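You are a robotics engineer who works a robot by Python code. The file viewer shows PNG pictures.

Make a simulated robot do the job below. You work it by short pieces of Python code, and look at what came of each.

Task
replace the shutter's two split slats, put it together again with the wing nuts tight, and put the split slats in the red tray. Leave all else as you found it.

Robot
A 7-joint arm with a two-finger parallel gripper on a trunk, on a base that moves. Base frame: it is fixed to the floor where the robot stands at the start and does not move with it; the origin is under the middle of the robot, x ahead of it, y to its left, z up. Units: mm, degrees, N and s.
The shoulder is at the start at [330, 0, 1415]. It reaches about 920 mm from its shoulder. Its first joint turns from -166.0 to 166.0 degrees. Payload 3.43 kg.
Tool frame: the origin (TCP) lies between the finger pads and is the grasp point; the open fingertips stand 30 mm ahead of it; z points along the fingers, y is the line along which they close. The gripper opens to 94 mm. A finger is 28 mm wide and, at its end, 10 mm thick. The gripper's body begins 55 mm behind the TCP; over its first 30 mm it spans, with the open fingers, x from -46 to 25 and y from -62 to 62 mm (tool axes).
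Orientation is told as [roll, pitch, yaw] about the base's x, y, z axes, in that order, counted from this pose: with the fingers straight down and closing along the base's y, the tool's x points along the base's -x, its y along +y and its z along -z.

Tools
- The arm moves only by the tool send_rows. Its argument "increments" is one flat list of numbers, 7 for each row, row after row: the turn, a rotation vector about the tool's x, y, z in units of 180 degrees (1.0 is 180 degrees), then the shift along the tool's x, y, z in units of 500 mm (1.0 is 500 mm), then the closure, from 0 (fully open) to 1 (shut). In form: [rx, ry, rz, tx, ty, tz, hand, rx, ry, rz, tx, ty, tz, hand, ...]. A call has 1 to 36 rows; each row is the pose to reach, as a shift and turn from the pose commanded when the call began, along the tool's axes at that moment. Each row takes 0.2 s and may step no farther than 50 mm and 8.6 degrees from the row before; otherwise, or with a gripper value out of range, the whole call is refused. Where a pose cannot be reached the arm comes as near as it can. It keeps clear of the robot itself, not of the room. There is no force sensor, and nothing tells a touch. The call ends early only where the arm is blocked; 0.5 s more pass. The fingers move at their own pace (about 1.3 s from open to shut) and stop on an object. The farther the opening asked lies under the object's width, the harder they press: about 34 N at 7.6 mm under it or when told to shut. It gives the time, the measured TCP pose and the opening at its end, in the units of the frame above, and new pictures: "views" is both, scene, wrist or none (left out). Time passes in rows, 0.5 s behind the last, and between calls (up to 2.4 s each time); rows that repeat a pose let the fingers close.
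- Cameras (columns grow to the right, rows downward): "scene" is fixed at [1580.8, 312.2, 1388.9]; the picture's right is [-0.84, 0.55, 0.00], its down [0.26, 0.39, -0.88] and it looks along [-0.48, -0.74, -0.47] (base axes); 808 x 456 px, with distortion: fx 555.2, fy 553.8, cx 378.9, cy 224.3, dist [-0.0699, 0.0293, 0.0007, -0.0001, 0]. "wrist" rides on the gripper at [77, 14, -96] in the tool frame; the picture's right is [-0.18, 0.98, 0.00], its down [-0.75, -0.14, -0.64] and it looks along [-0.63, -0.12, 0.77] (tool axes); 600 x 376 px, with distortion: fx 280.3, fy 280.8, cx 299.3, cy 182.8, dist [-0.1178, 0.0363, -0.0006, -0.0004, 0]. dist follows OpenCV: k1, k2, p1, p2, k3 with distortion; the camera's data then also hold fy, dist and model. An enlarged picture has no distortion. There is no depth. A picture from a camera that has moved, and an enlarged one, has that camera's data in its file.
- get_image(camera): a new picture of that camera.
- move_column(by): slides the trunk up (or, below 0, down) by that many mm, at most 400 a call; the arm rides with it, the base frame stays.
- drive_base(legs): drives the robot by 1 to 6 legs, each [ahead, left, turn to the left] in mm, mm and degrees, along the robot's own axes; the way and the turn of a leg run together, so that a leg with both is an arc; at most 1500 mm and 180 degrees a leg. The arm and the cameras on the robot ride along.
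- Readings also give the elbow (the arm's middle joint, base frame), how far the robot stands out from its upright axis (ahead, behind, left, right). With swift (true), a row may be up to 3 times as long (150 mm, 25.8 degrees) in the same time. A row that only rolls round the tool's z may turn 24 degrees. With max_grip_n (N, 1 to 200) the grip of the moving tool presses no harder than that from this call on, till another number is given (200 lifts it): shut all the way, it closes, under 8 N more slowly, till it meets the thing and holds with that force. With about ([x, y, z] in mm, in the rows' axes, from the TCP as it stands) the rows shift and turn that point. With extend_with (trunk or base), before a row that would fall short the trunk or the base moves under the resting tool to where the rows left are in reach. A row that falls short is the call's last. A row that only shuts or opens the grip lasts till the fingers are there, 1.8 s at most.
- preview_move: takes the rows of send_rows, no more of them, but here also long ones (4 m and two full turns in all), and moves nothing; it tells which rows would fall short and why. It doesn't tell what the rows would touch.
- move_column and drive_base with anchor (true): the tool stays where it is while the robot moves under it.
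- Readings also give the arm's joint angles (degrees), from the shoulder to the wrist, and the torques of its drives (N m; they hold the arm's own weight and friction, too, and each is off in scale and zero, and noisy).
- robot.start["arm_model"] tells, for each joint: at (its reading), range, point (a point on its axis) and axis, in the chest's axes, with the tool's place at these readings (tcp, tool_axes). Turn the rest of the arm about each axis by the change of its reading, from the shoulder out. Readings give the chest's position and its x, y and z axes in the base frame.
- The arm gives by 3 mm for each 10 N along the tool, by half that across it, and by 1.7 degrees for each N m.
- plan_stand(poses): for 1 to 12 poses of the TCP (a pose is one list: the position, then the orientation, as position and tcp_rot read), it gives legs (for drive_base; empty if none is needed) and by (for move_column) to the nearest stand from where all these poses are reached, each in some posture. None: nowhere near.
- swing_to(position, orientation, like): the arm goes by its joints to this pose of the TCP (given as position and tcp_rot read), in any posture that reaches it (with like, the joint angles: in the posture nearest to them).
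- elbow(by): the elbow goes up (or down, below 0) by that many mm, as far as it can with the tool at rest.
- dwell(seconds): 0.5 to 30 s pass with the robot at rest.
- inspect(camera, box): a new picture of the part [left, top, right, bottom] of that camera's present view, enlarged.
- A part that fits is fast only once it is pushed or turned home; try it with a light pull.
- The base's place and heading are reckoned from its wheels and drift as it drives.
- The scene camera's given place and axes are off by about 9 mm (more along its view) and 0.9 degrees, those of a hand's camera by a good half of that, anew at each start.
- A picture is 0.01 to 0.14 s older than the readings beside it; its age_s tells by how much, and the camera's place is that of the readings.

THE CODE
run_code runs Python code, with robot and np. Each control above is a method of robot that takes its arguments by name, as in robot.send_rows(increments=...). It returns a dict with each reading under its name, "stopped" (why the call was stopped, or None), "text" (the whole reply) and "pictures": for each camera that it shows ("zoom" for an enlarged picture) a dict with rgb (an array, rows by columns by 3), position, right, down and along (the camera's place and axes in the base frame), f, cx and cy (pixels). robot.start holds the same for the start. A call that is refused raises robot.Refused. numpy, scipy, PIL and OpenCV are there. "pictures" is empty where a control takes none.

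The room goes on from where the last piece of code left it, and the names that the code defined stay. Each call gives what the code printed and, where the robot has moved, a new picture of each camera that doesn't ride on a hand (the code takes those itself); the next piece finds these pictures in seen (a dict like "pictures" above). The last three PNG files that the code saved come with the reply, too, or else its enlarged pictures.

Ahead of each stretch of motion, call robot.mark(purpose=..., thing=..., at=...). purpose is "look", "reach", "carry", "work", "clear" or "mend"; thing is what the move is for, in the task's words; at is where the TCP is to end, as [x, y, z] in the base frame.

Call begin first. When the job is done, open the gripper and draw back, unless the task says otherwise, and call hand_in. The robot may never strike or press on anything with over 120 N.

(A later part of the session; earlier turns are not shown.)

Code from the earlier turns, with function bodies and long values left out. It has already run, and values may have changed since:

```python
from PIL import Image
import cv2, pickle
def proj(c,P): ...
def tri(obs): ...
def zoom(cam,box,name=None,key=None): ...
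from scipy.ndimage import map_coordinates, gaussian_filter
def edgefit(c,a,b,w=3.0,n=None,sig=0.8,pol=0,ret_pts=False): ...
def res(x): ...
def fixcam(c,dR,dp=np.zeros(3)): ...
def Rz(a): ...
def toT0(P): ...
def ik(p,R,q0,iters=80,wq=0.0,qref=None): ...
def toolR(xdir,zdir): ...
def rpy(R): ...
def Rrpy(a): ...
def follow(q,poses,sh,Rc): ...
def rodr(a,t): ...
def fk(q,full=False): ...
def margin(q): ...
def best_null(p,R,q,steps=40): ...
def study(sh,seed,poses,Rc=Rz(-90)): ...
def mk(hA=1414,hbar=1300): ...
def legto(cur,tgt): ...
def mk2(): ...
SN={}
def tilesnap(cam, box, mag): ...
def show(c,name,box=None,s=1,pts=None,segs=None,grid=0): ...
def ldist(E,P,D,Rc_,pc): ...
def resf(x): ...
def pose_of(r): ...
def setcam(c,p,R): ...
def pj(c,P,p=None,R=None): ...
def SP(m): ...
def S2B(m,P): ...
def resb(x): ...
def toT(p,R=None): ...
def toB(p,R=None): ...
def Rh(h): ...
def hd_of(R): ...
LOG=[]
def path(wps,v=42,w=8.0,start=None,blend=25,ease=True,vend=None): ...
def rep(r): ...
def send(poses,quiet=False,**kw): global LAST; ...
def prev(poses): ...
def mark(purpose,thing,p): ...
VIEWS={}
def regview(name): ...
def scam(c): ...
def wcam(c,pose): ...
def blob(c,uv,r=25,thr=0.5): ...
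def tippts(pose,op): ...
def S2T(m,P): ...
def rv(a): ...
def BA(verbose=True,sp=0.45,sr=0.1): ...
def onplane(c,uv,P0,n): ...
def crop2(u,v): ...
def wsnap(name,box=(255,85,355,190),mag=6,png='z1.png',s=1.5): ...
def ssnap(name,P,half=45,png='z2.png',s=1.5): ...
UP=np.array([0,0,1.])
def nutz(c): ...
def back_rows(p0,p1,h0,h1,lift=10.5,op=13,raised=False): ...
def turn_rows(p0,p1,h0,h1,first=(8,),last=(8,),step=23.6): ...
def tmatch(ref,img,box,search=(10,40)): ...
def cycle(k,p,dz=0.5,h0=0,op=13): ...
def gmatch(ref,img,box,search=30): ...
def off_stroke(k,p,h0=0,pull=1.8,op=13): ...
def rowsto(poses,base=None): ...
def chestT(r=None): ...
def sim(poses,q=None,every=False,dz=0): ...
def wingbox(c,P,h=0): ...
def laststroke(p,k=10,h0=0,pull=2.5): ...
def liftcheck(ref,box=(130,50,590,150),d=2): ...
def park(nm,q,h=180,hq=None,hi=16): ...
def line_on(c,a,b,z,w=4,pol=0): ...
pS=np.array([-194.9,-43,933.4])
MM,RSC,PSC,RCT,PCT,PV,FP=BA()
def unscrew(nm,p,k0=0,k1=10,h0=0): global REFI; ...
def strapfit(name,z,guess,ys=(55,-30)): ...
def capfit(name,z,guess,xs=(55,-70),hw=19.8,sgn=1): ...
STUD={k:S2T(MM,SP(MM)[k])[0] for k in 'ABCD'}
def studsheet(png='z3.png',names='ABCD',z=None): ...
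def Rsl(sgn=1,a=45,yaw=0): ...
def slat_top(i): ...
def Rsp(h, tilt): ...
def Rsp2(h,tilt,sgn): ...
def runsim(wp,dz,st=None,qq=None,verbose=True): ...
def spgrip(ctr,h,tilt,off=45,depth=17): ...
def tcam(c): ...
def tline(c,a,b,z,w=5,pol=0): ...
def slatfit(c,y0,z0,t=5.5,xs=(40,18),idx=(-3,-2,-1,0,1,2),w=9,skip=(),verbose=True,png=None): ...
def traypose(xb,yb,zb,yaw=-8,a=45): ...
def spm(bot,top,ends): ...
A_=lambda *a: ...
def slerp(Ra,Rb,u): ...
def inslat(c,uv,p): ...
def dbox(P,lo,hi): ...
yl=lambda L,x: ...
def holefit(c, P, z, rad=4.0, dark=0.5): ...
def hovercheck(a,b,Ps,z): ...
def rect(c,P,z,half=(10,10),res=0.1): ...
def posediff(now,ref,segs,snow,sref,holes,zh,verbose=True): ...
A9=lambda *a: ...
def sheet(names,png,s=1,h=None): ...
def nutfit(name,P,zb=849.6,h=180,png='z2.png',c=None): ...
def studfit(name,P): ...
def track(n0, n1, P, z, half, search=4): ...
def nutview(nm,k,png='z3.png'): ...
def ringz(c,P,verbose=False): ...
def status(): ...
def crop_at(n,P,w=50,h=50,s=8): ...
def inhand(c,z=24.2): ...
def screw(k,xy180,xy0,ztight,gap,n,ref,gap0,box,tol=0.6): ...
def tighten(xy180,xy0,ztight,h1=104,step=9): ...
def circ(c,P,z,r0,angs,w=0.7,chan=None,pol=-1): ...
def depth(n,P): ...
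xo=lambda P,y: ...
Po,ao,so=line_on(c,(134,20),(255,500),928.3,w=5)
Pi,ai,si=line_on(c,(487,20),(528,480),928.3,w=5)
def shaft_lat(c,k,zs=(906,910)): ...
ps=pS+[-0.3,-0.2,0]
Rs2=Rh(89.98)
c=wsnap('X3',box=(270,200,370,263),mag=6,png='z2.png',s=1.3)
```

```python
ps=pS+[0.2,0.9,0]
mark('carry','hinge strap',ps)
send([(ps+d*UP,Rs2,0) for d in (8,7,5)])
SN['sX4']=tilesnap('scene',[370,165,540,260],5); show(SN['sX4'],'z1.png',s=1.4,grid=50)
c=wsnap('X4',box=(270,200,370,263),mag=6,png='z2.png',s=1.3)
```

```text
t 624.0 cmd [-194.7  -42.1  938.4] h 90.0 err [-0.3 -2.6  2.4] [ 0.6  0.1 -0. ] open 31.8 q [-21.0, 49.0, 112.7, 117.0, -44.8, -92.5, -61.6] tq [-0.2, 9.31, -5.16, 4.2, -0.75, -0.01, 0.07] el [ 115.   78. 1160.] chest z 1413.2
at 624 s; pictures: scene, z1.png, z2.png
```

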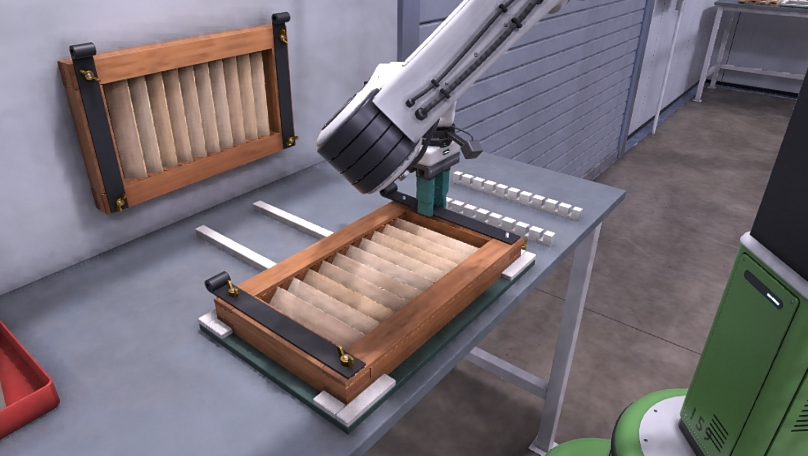

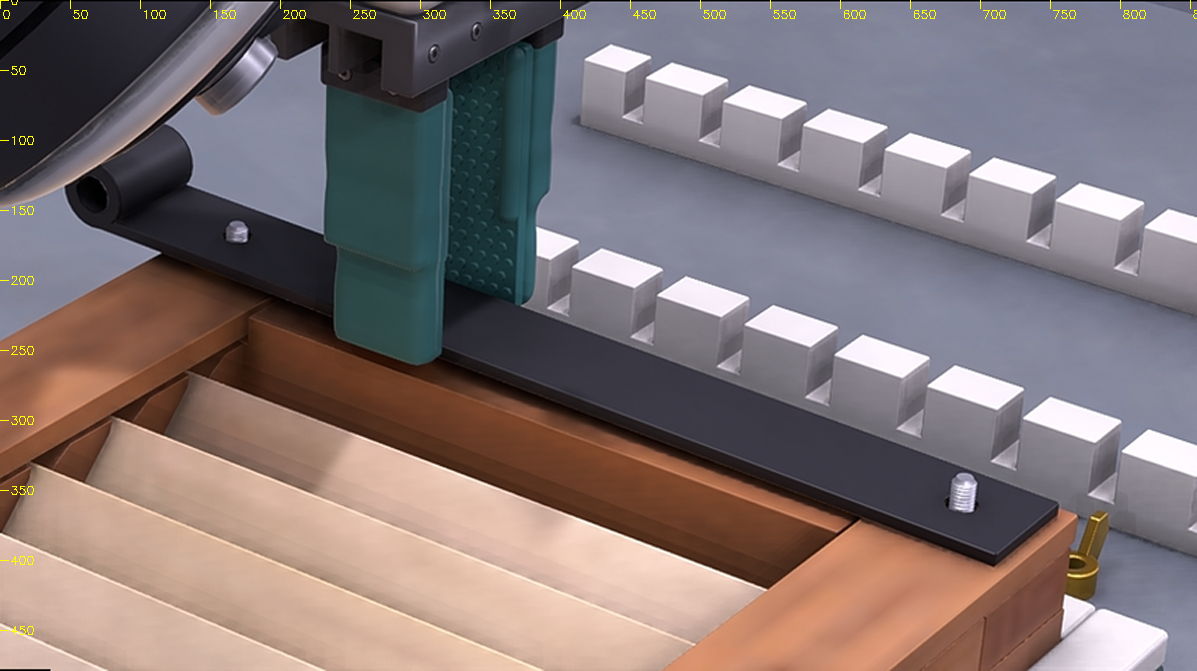

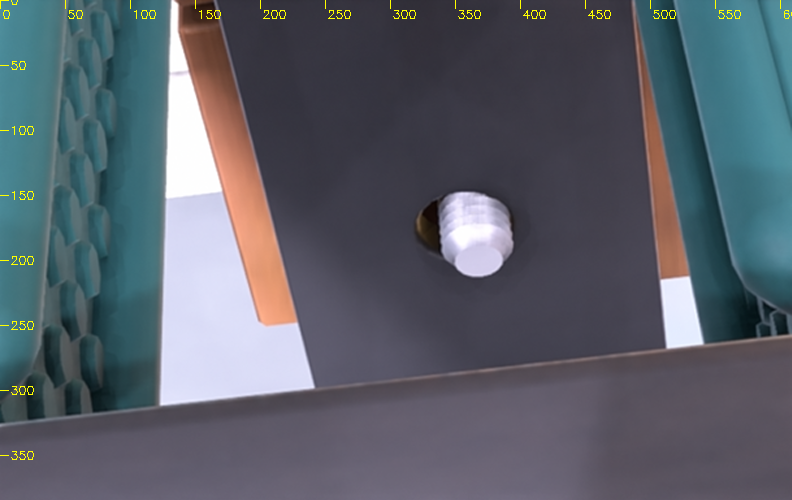

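```python
ps=pS+[0.6,0.9,0]
mark('carry','hinge strap',ps)
send([(ps+d*UP,Rs2,0) for d in (3.5,2,0.5,-0.3)])
SN['sX5']=tilesnap('scene',[370,165,540,260],5); show(SN['sX5'],'z1.png',s=1.4,grid=50)
c=wsnap('X5',box=(270,200,370,263),mag=6,png='z2.png',s=1.3)
for L in LOG:
    if 20<L[3]['clock']<166 and (L[0][0]<-250 or L[3]['clock']<25 or abs(L[0][2]-947.6)<0.1 or L[0][2]>954): print(L[0].round(1),round(hd_of(L[1]),1),L[2],L[3]['clock'],L[3]['joint angles'],toT(L[3]['elbow']).round(0))
```

```text
t 624.9 cmd [-194.3  -42.1  933.1] h 90.0 err [-0.2 -0.6  4.8] [ 0.5  0.1 -0.2] open 31.8 q [-21.3, 48.9, 113.1, 116.8, -44.4, -92.0, -61.5] tq [0.21, 8.73, -3.73, 3.31, -0.39, 0.07, 0.08] el [ 112.   80. 1160.] chest z 1413.4 
[-195.4 -108.4  977. ] -2.0 18.0 23.0 [-0.3, 76.7, 117.8, 108.9, -67.3, -69.2, 18.0] [ 100.  -56. 1314.]
[-194.5 -108.5  948. ] 0.0 0 24.7 [0.3, 74.5, 119.8, 105.9, -65.3, -67.4, 16.5] [  99.  -52. 1294.]
[-194.5 -108.5  960. ] 180.0 14 29.6 [-19.1, 39.0, 95.9, 110.8, -40.0, -102.5, -136.9] [  73.   86. 1123.]
[-194.5 -108.5  954.8] 180.0 0 81.7 [-21.4, 34.2, 94.2, 110.6, -35.5, -104.7, -132.0] [  58.  105. 1108.]
[-194.5 -108.5  955.3] 180.0 0 87.8 [-21.1, 33.7, 93.6, 110.8, -34.9, -105.6, -131.8] [  50.  104. 1104.]
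[-194.5 -108.5  957.3] 180.0 0 88.5 [-21.0, 33.7, 93.3, 111.0, -35.0, -105.8, -131.8] [  50.  104. 1104.]
[-272.  -108.   890.3] 180.0 0.0 91.0 [-7.1, 30.1, 92.6, 98.8, -30.2, -96.2, -137.7] [   1.   82. 1094.]
[-272.  -108.   920.3] 180.0 16 92.8 [-6.0, 31.7, 90.6, 102.6, -32.3, -100.2, -139.4] [   7.   74. 1098.]
[-194.6  110.3  962. ] 0.0 14.0 95.9 [8.3, 72.9, 137.5, 137.9, -41.7, -75.3, -28.5] [  61.  -73. 1281.]
[-193.4  110.6  947.6] 0.0 13 97.2 [8.0, 71.9, 139.2, 136.1, -40.0, -74.1, -28.0] [  60.  -69. 1272.]
[-193.4  110.6  955.6] 180.0 0 158.3 [-49.8, 43.3, 140.6, 139.7, -26.6, -102.4, -153.4] [ 122.  218. 1125.]
[-193.4  110.6  957.6] 180.0 0 159.0 [-49.7, 43.0, 140.3, 140.0, -26.7, -102.9, -153.3] [ 122.  210. 1123.]
[-272.   108.   889.4] 180.0 0.0 161.4 [-38.8, 32.0, 141.9, 124.6, -19.4, -98.0, -158.3] [  54.  181. 1083.]
[-272.   108.   919.4] 180.0 16 163.4 [-38.7, 31.7, 140.0, 129.5, -20.5, -103.4, -158.6] [  52.  182. 1085.]
at 625 s; pictures: scene, z1.png, z2.png
```

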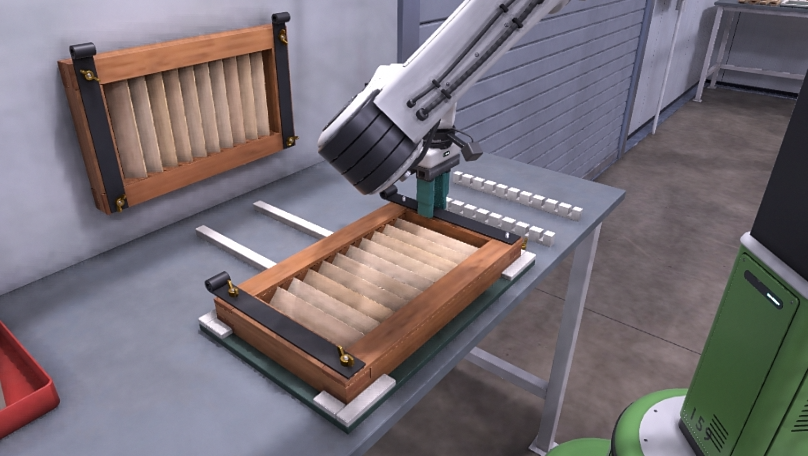

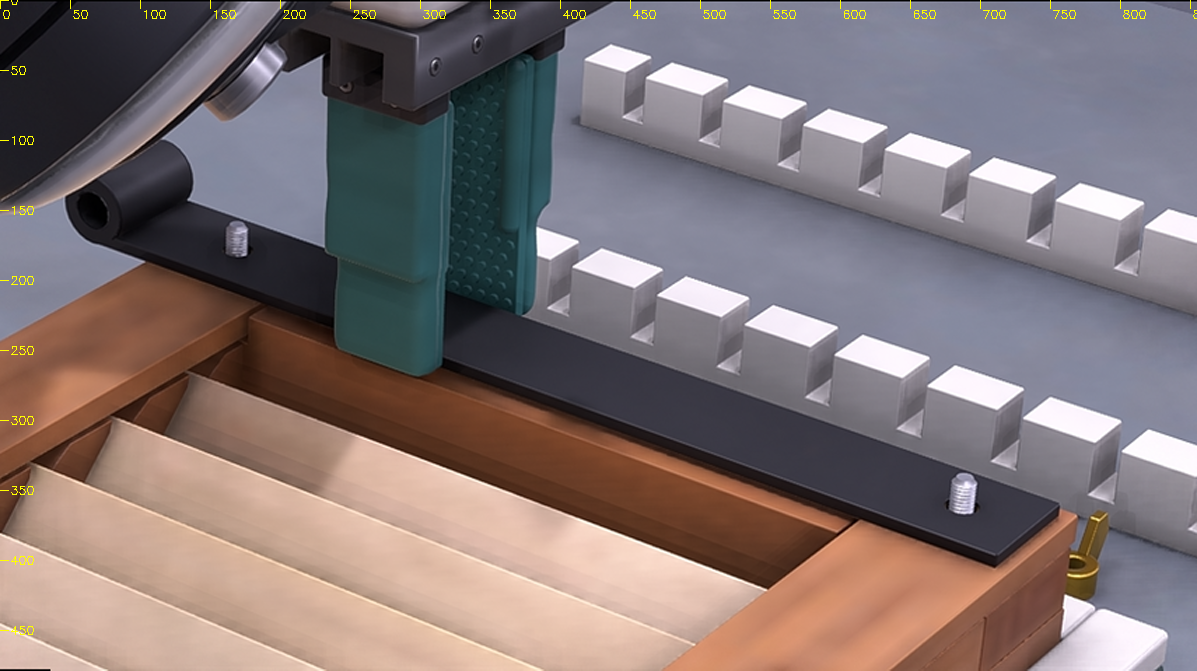

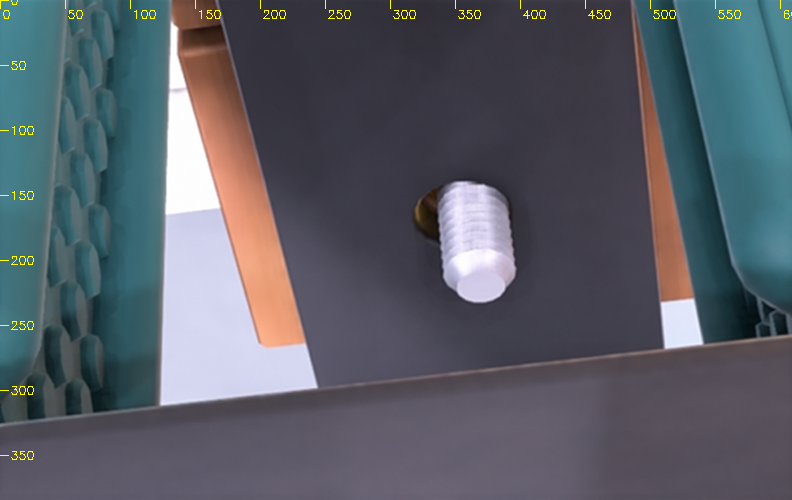

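```python
print({n:(SN[n]['rgb'].shape,round(SN[n]['f']),round(SN[n]['cx']),round(SN[n]['cy'])) for n in ('sS0','sS1','sS2','sX5')})
nutview('sXD','D',png=None); nutview('sXC','C',png=None)
def crop_w(n,P,hw=45,hh=32,s=9):
    c=scam(SN[n]); u=pj(c,P)[0]; k=s*3331.2/c['f']*0.6; W,H=int(2*hw*s),int(2*hh*s); M=np.array([[k,0,W/2-u[0]*k],[0,k,H/2-u[1]*k]]); im=cv2.warpAffine(c['rgb'],M,(W,H),flags=cv2.INTER_CUBIC); return (255*(im/255.)**0.7).astype(np.uint8)
PD,PC=STUD['D']-[0,0,12],STUD['C']-[0,0,12]
Image.fromarray(np.vstack([np.hstack([crop_w('sS0',PD),crop_w('sXD',PD)]),np.hstack([crop_w('sS0',PC),crop_w('sXC',PC)])])).save('z1.png')
c=wsnap('X5b',box=(150,0,450,290),mag=4,png='z2.png',s=0.9)
```

```text
{'sS0': ((455, 808, 3), 3303, 87, 313), 'sS1': ((455, 808, 3), 3303, 87, 313), 'sS2': ((479, 855, 3), 2776, 45, 299), 'sX5': ((479, 855, 3), 2776, 45, 299)}
at 625 s; pictures: z1.png, z2.png
```

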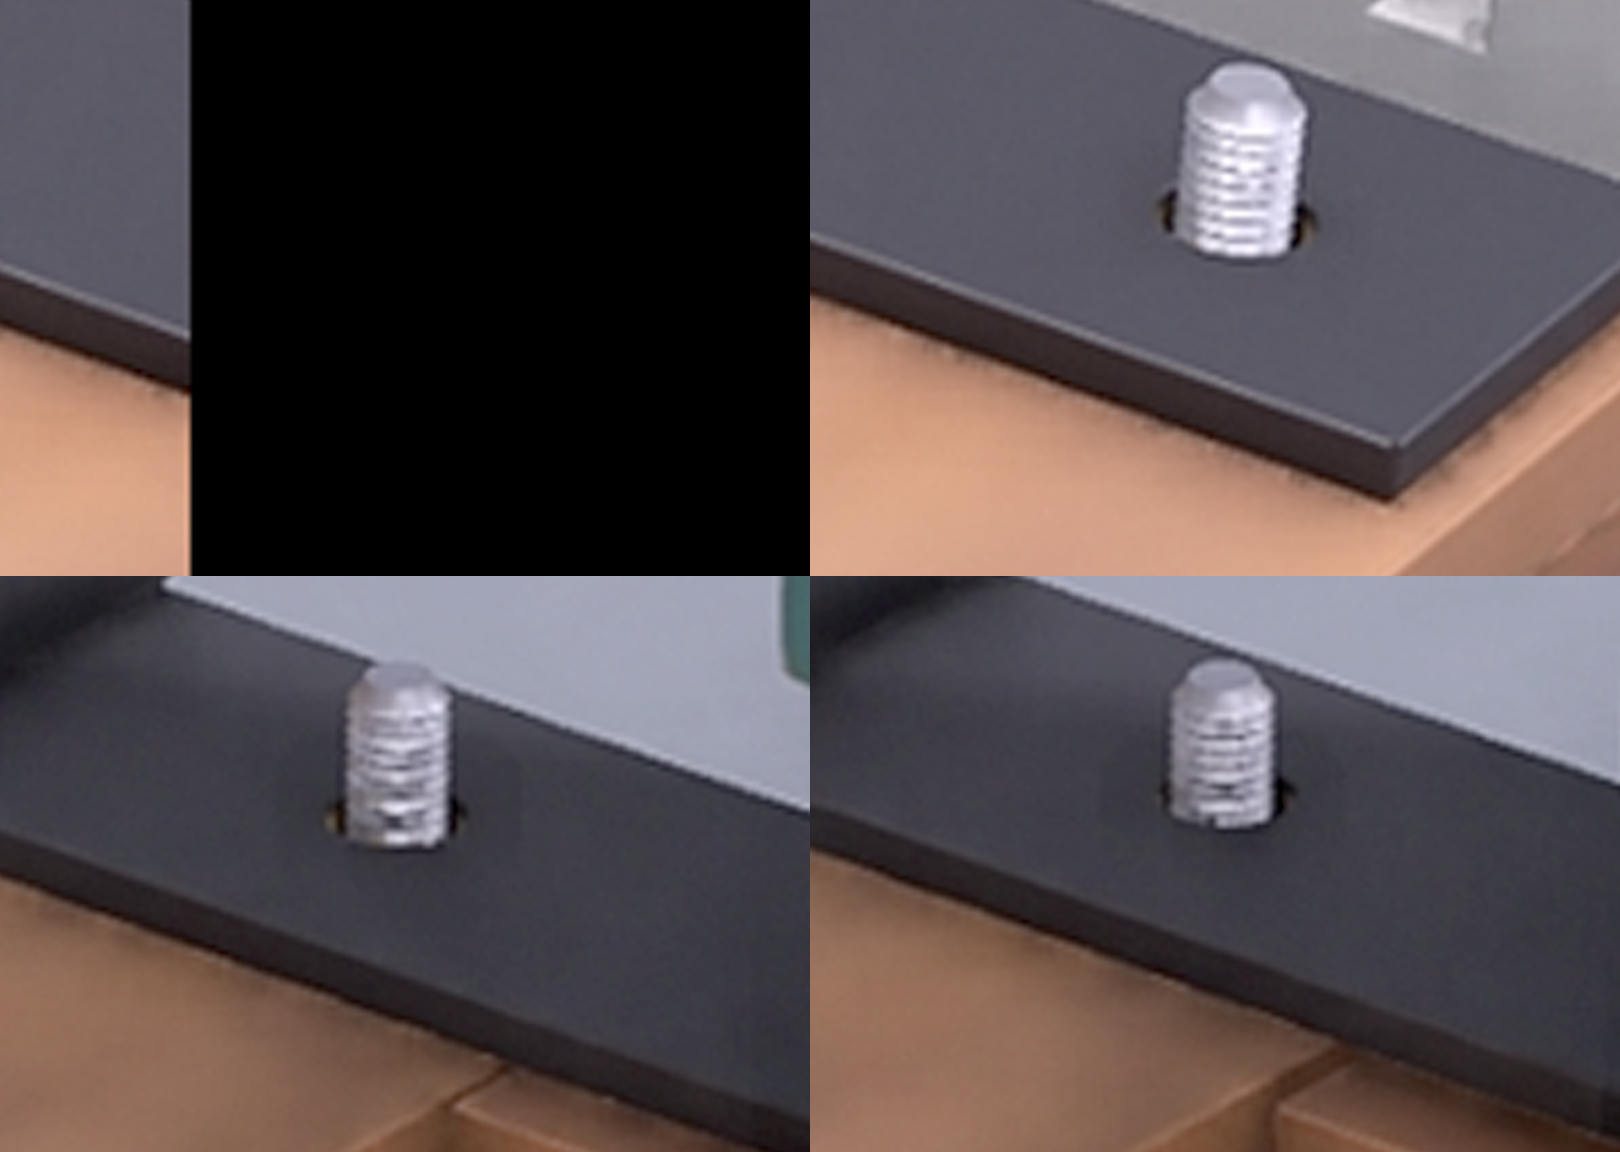

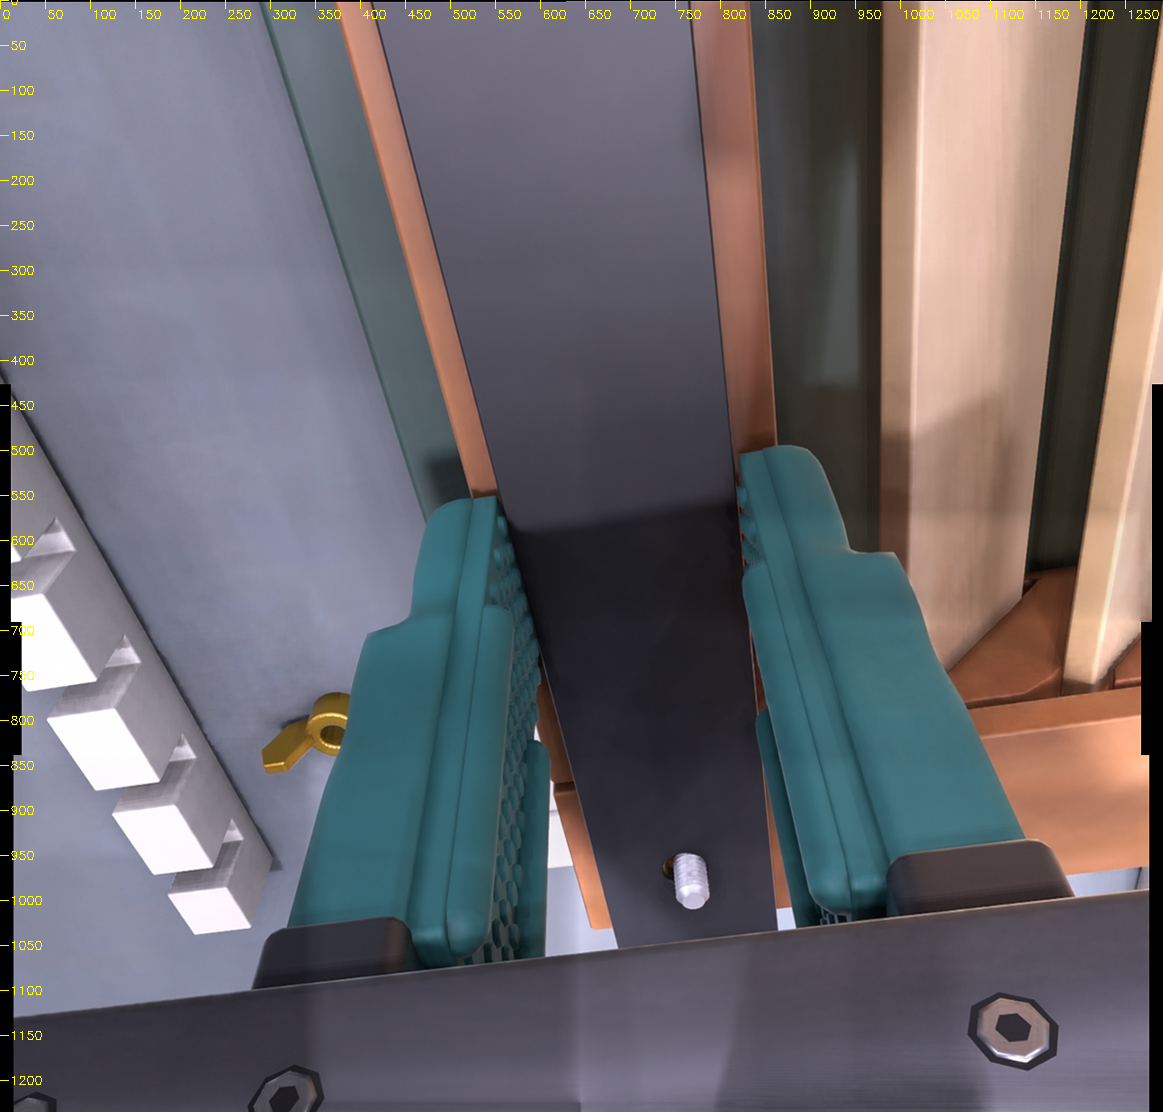

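```python
mark('clear','hinge strap',ps+20*UP)
send([(ps+2.5*UP,Rs2,39),(ps+8*UP,Rs2,39),(ps+18*UP,Rs2,39)],quiet=True)
nutview('sXD2','D',png=None); nutview('sXC2','C',png=None)
Image.fromarray(np.vstack([np.hstack([crop_w('sXD',PD),crop_w('sXD2',PD)]),np.hstack([crop_w('sS0',PC),crop_w('sXC2',PC)])])).save('z1.png')
c=wsnap('X6',box=(150,100,400,290),mag=5,png='z2.png',s=1.0)
o=studfit('X6',STUD['C'])
```

```text
stud [-193.41 -107.81] 1.99
at 626 s; pictures: scene, z1.png, z2.png
```

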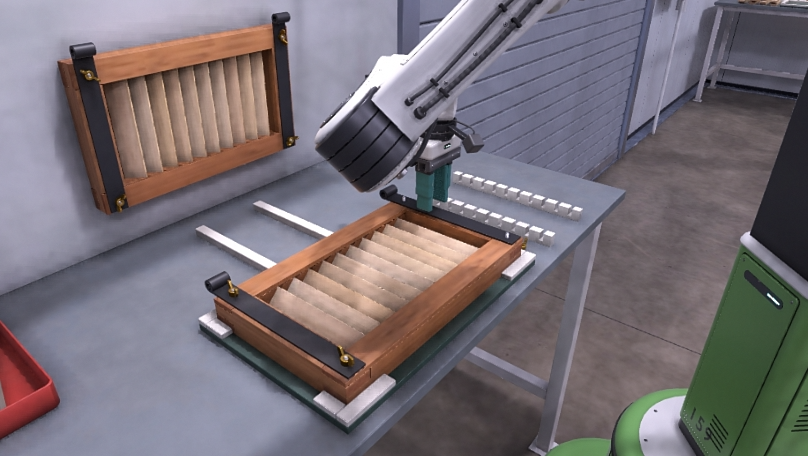

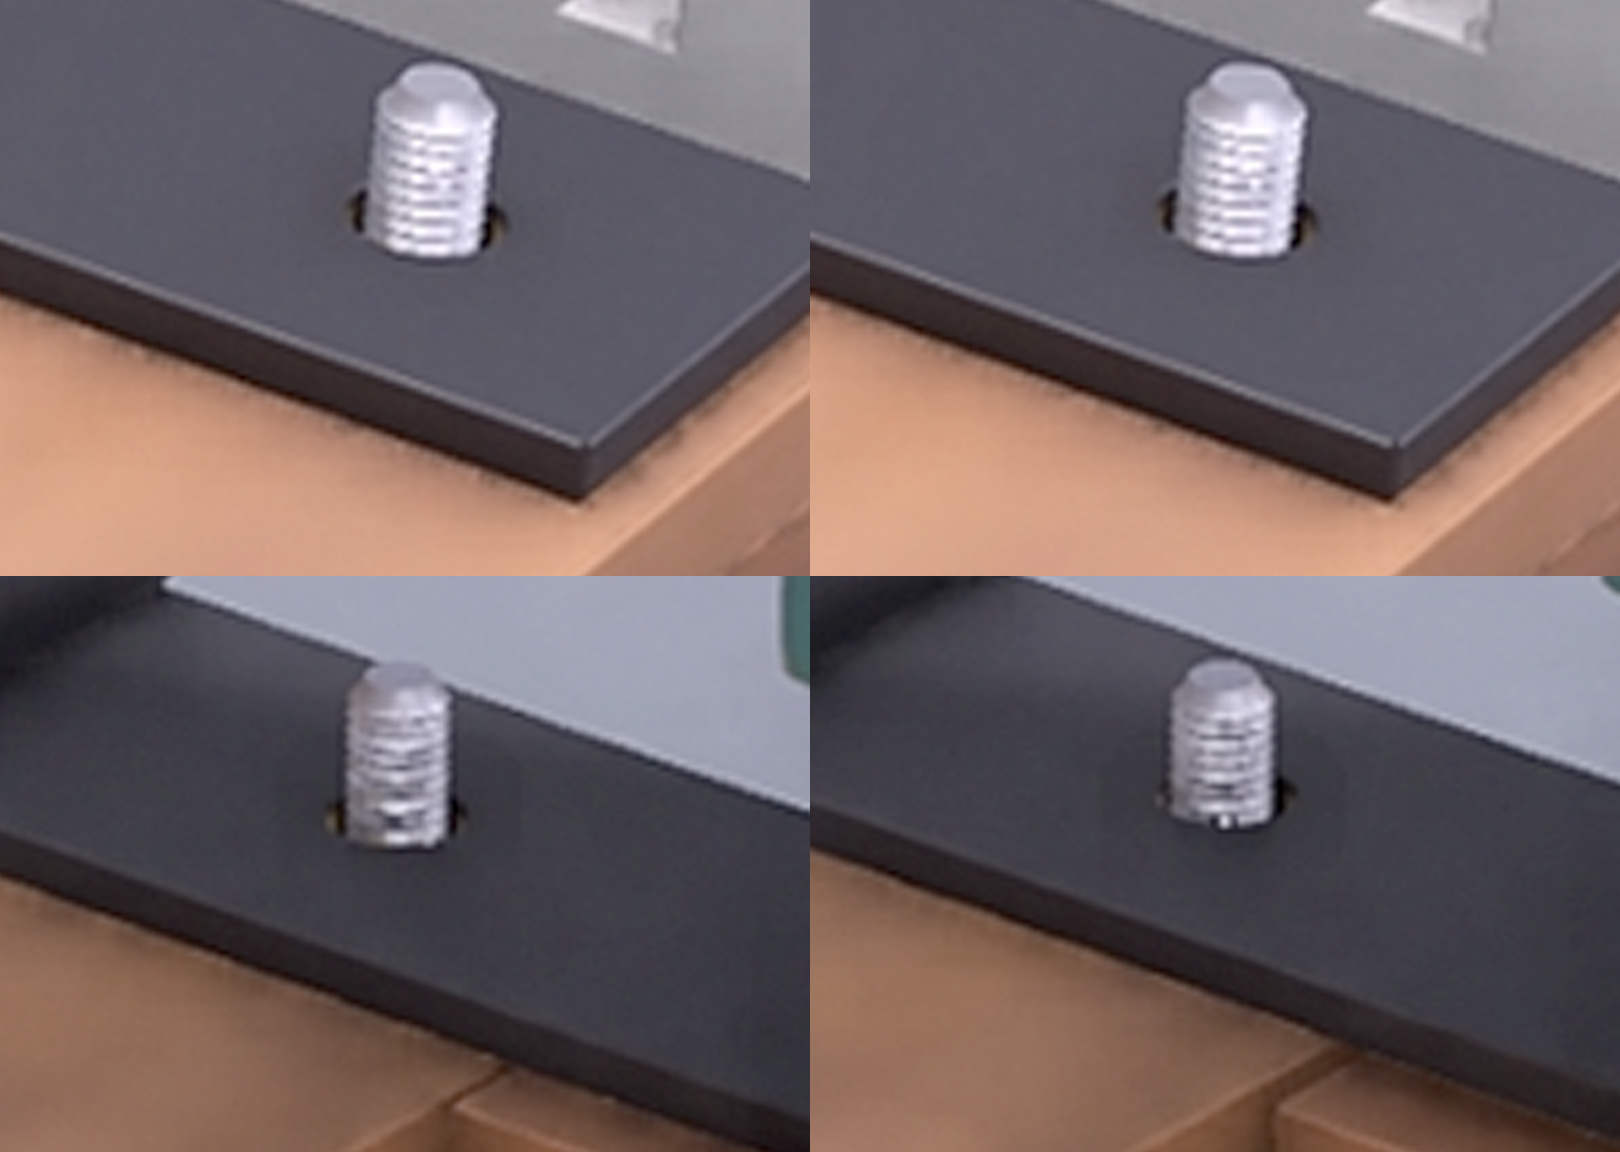

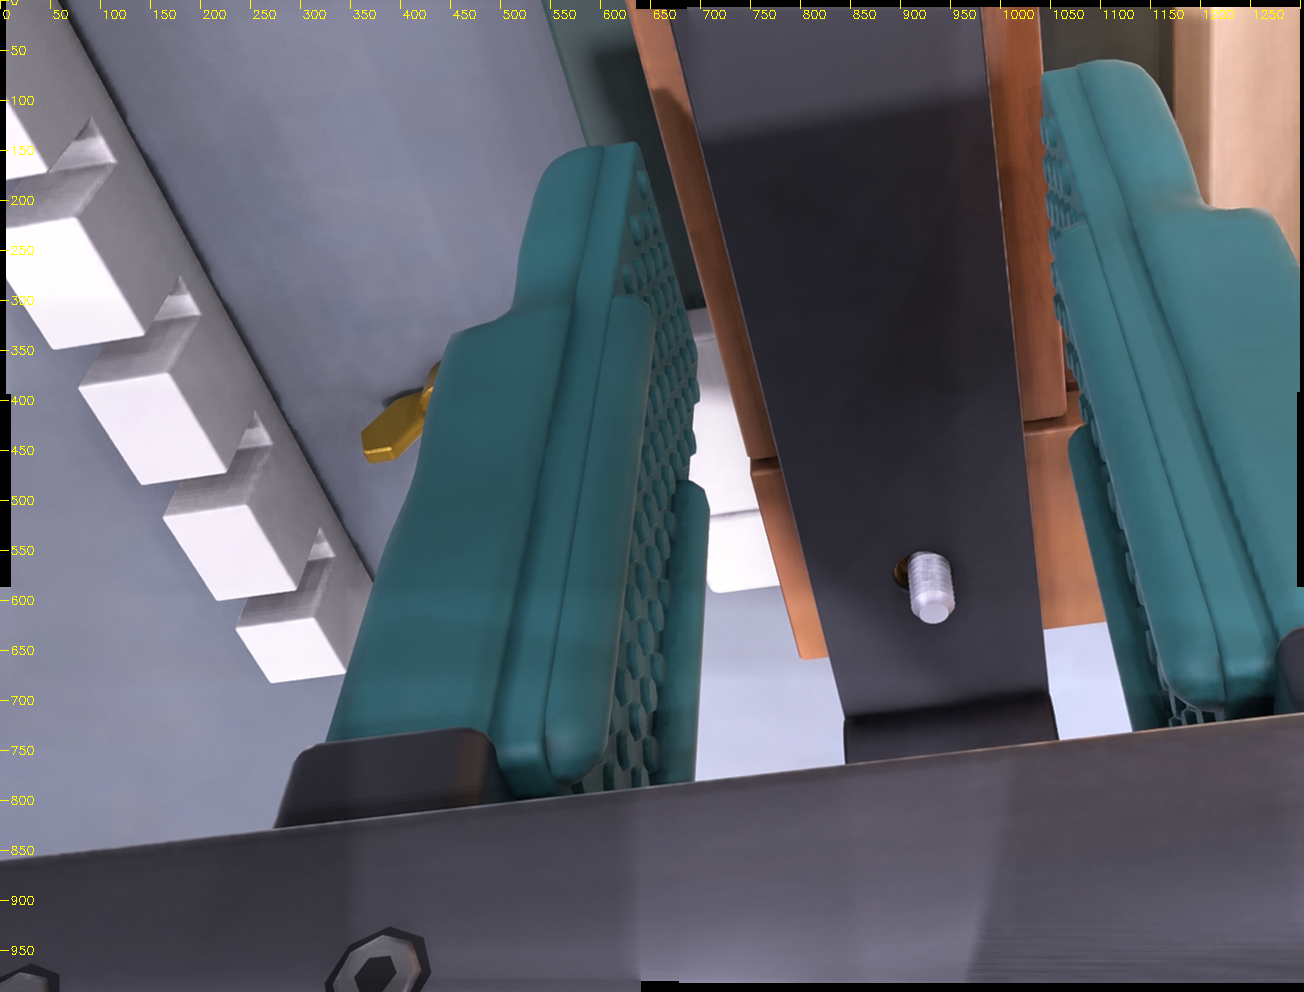

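```python
wsnap('X7',box=(215,0,400,250),mag=5,png=None); SN['sX7']=tilesnap('scene',[385,175,520,251],6)
def edge_x(c,x,z,ys,w,pol=0):
    a,b=pj(c,[[x,ys[0],z],[x,ys[1],z]]); P,an,sd=line_on(c,a,b,z,w=w,pol=pol); return P,sd
def strapz(wn,sn,ys_s):
    cw_=wcam(SN[wn],VIEWS[wn]['cmd']); cs_=scam(SN[sn]); out={}; sg=[]
    for nm,c_,ys,w in (('w',cw_,(25,-22),12),('s',cs_,ys_s,4)):
        for e,x,z in (('rail',-173.2,903.7),('strap',-179.3,906.9),('strapfar',-210.6,906.9),('strapbot',-179.3,903.7)):
            if nm=='w' and e=='strapbot': continue
            P,sd=edge_x(c_,x,z,ys,w); out[nm,e]=P; print(nm,e,P[:,:2].round(2).tolist(),sd)
            if nm=='s': sg.append(pj(c_,P))
    return out,sg
o,sg=strapz('X7','sX7',(-85,-68)); show(SN['sX7'],'z1.png',s=1.8,segs=sg)
o0,sg0=strapz('S0','sS0',(-85,-68)); show(SN['sS0'],'z2.png',s=1.8,segs=sg0)
```

```text
w rail [[-172.22, 22.88], [-172.12, -22.12]] 0.2
w strap [[-178.41, 22.32], [-178.42, -22.07]] 0.11
w strapfar [[-210.5, 25.0], [-210.49, -21.99]] 0.07
s rail [[-173.92, -82.94], [-173.75, -68.29]] 0.14
s strap [[-177.14, -70.49], [-177.25, -66.93]] 0.06
s strapfar [[-211.05, -85.19], [-209.64, -67.5]] 2.65
s strapbot [[-179.14, -84.91], [-178.42, -67.54]] 0.45
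w rail [[-173.93, 23.18], [-173.9, -21.92]] 0.11
w strap [[-179.06, 19.42], [-179.11, -22.02]] 0.06
w strapfar [[-210.83, 25.0], [-210.9, -22.02]] 0.07
s rail [[-173.64, -84.01], [-173.28, -68.04]] 0.16
s strap [[-179.05, -84.87], [-179.24, -67.97]] 0.11
Traceback (most recent call last):
  File "code180", line 3, in edge_x
    a,b=pj(c,[[x,ys[0],z],[x,ys[1],z]]); P,an,sd=line_on(c,a,b,z,w=w,pol=pol); return P,sd
                                                 ~~~~~~~^^^^^^^^^^^^^^^^^^^^^
  File "code58", line 3, in line_on
    E,sd,m,n=edgefit(c,a,b,w=w,sig=1.0,pol=pol); uv=E[:,:2]*c['f']+[c['cx'],c['cy']]; P=onz(c,uv,z); d=P[1]-P[0]
             ~~~~~~~^^^^^^^^^^^^^^^^^^^^^^^^^^^
  File "code8", line 17, in edgefit
    X=nrm(c,pts)[:,:2]
      ~~~^^^^^^^
  File "code4", line 13, in nrm
    x=cv2.undistortPointsIter(uv,Kof(c),d,None,None,(cv2.TERM_CRITERIA_COUNT|cv2.TERM_CRITERIA_EPS,50,1e-10)).reshape(-1,2)
      ~~~~~~~~~~~~~~~~~~~~~~~^^^^^^^^^^^^^^^^^^^^^^^^^^^^^^^^^^^^^^^^^^^^^^^^^^^^^^^^^^^^^^^^^^^^^^^^^^^^^^^^
cv2.error: OpenCV(4.12.0) /io/opencv/modules/calib3d/src/undistort.dispatch.cpp:347: error: (-215:Assertion failed) CV_IS_MAT(_src) && CV_IS_MAT(_dst) && (_src->rows == 1 || _src->cols == 1) && (_dst->rows == 1 || _dst->cols == 1) && _src->cols + _src->rows - 1 == _dst->rows + _dst->cols - 1 && (CV_MAT_TYPE(_src->type) == CV_32FC2 || CV_MAT_TYPE(_src->type) == CV_64FC2) && (CV_MAT_TYPE(_dst->type) == CV_32FC2 || CV_MAT_TYPE(_dst->type) == CV_64FC2) in function 'cvUndistortPointsInternal'
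at 626 s; pictures: z1.png
```

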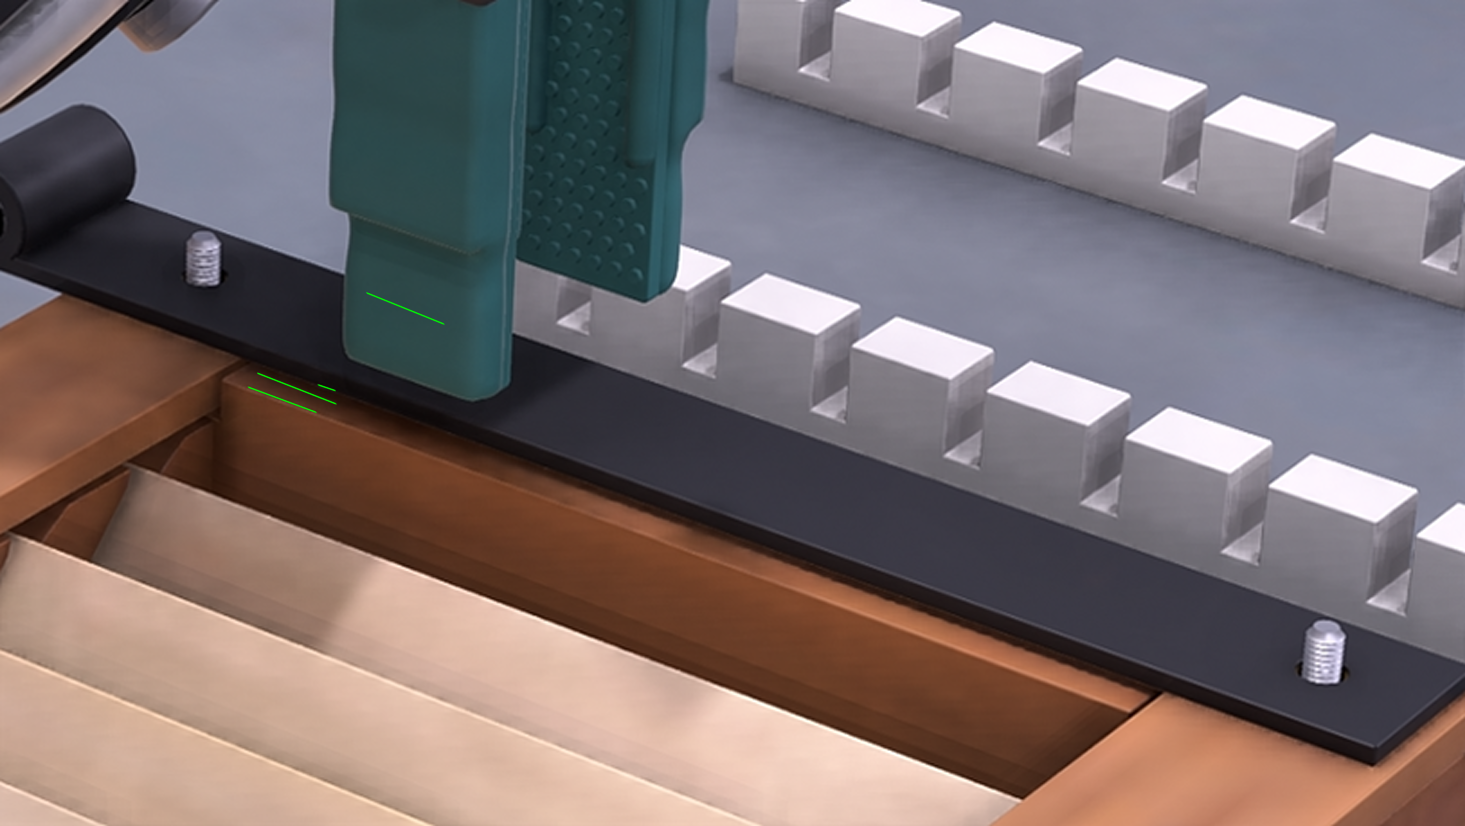

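```python
import matplotlib; matplotlib.use('Agg')
```

```text
Traceback (most recent call last):
  File "code181", line 1, in <module>
    import matplotlib; matplotlib.use('Agg')
    ^^^^^^^^^^^^^^^^^
ModuleNotFoundError: No module named 'matplotlib'
at 626 s; pictures: none, as the robot has not moved
```

```python
def prof(n,ys):
    c=scam(SN[n]); xs=np.arange(-190,-166,0.05); Y=np.linspace(*ys,25); X,YY=np.meshgrid(xs,Y); uv=pj(c,np.c_[X.ravel(),YY.ravel(),np.full(X.size,903.7)])
    I=map_coordinates(c['rgb'][...,0].astype(float),[uv[:,1],uv[:,0]],order=3).reshape(X.shape).mean(0); g=np.gradient(np.log(I+5)); 
    i=np.argmax(g*((xs>-183)&(xs<-176))); j=np.argmax(np.abs(g)*((xs>-176)&(xs<-171))); return round(xs[i],2),round(xs[j],2),round(xs[j]-xs[i],2)
for n,yl in (('sX7',[(-120,-100),(-85,-70),(-30,-10),(10,30),(60,80),(100,120)]),('sS0',[(-120,-100),(-85,-70),(0,15),(20,40)])):
    for ys in yl: print(n,ys,prof(n,ys))
sheet([rect(scam(SN[n]),(-182,-40),903.7,half=(18,90),res=0.15) for n in ('sS0','sX7')],'z1.png',1.0)
```

```text
sX7 (-120, -100) (np.float64(-182.5), np.float64(-175.45), np.float64(7.05))
sX7 (-85, -70) (np.float64(-182.3), np.float64(-173.6), np.float64(8.7))
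sX7 (-30, -10) (np.float64(-182.2), np.float64(-173.4), np.float64(8.8))
sX7 (10, 30) (np.float64(-181.95), np.float64(-172.25), np.float64(9.7))
sX7 (60, 80) (np.float64(-179.3), np.float64(-172.2), np.float64(7.1))
sX7 (100, 120) (np.float64(-181.7), np.float64(-176.0), np.float64(5.7))
sS0 (-120, -100) (np.float64(-179.65), np.float64(-176.0), np.float64(3.65))
sS0 (-85, -70) (np.float64(-179.4), np.float64(-173.25), np.float64(6.15))
sS0 (0, 15) (np.float64(-179.05), np.float64(-172.2), np.float64(6.85))
sS0 (20, 40) (np.float64(-179.0), np.float64(-172.3), np.float64(6.7))
at 626 s; pictures: z1.png
```

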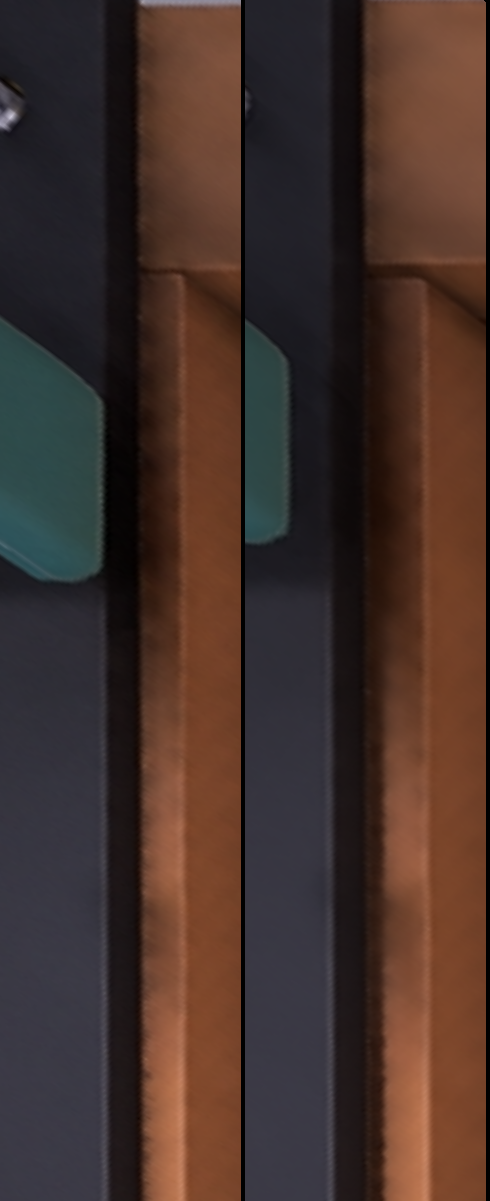

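```python
SN['sY0']=tilesnap('scene',[430,215,565,300],6); SN['sY1']=tilesnap('scene',[330,300,465,420],6)
P=np.array([-170,130,885])
Image.fromarray(np.vstack([np.hstack([crop_w('sV0',P,hw=90,hh=60,s=4.4),crop_w('sY0',P,hw=90,hh=60,s=4.4)]),np.hstack([crop_w('sV0',[170,130,885],hw=90,hh=60,s=4.4),crop_w('sY1',[170,130,885],hw=90,hh=60,s=4.4)])])).save('z1.png')
P=np.array([-160,-90,897])
Image.fromarray(np.hstack([crop_w('sV7',P,hw=70,hh=60,s=6),crop_w('sX7',P,hw=70,hh=60,s=6)])).save('z2.png')
show(tilesnap('scene',[190,170,550,420],4),'z3.png',s=1.1)
```

```text
at 626 s; pictures: z1.png, z2.png, z3.png
```

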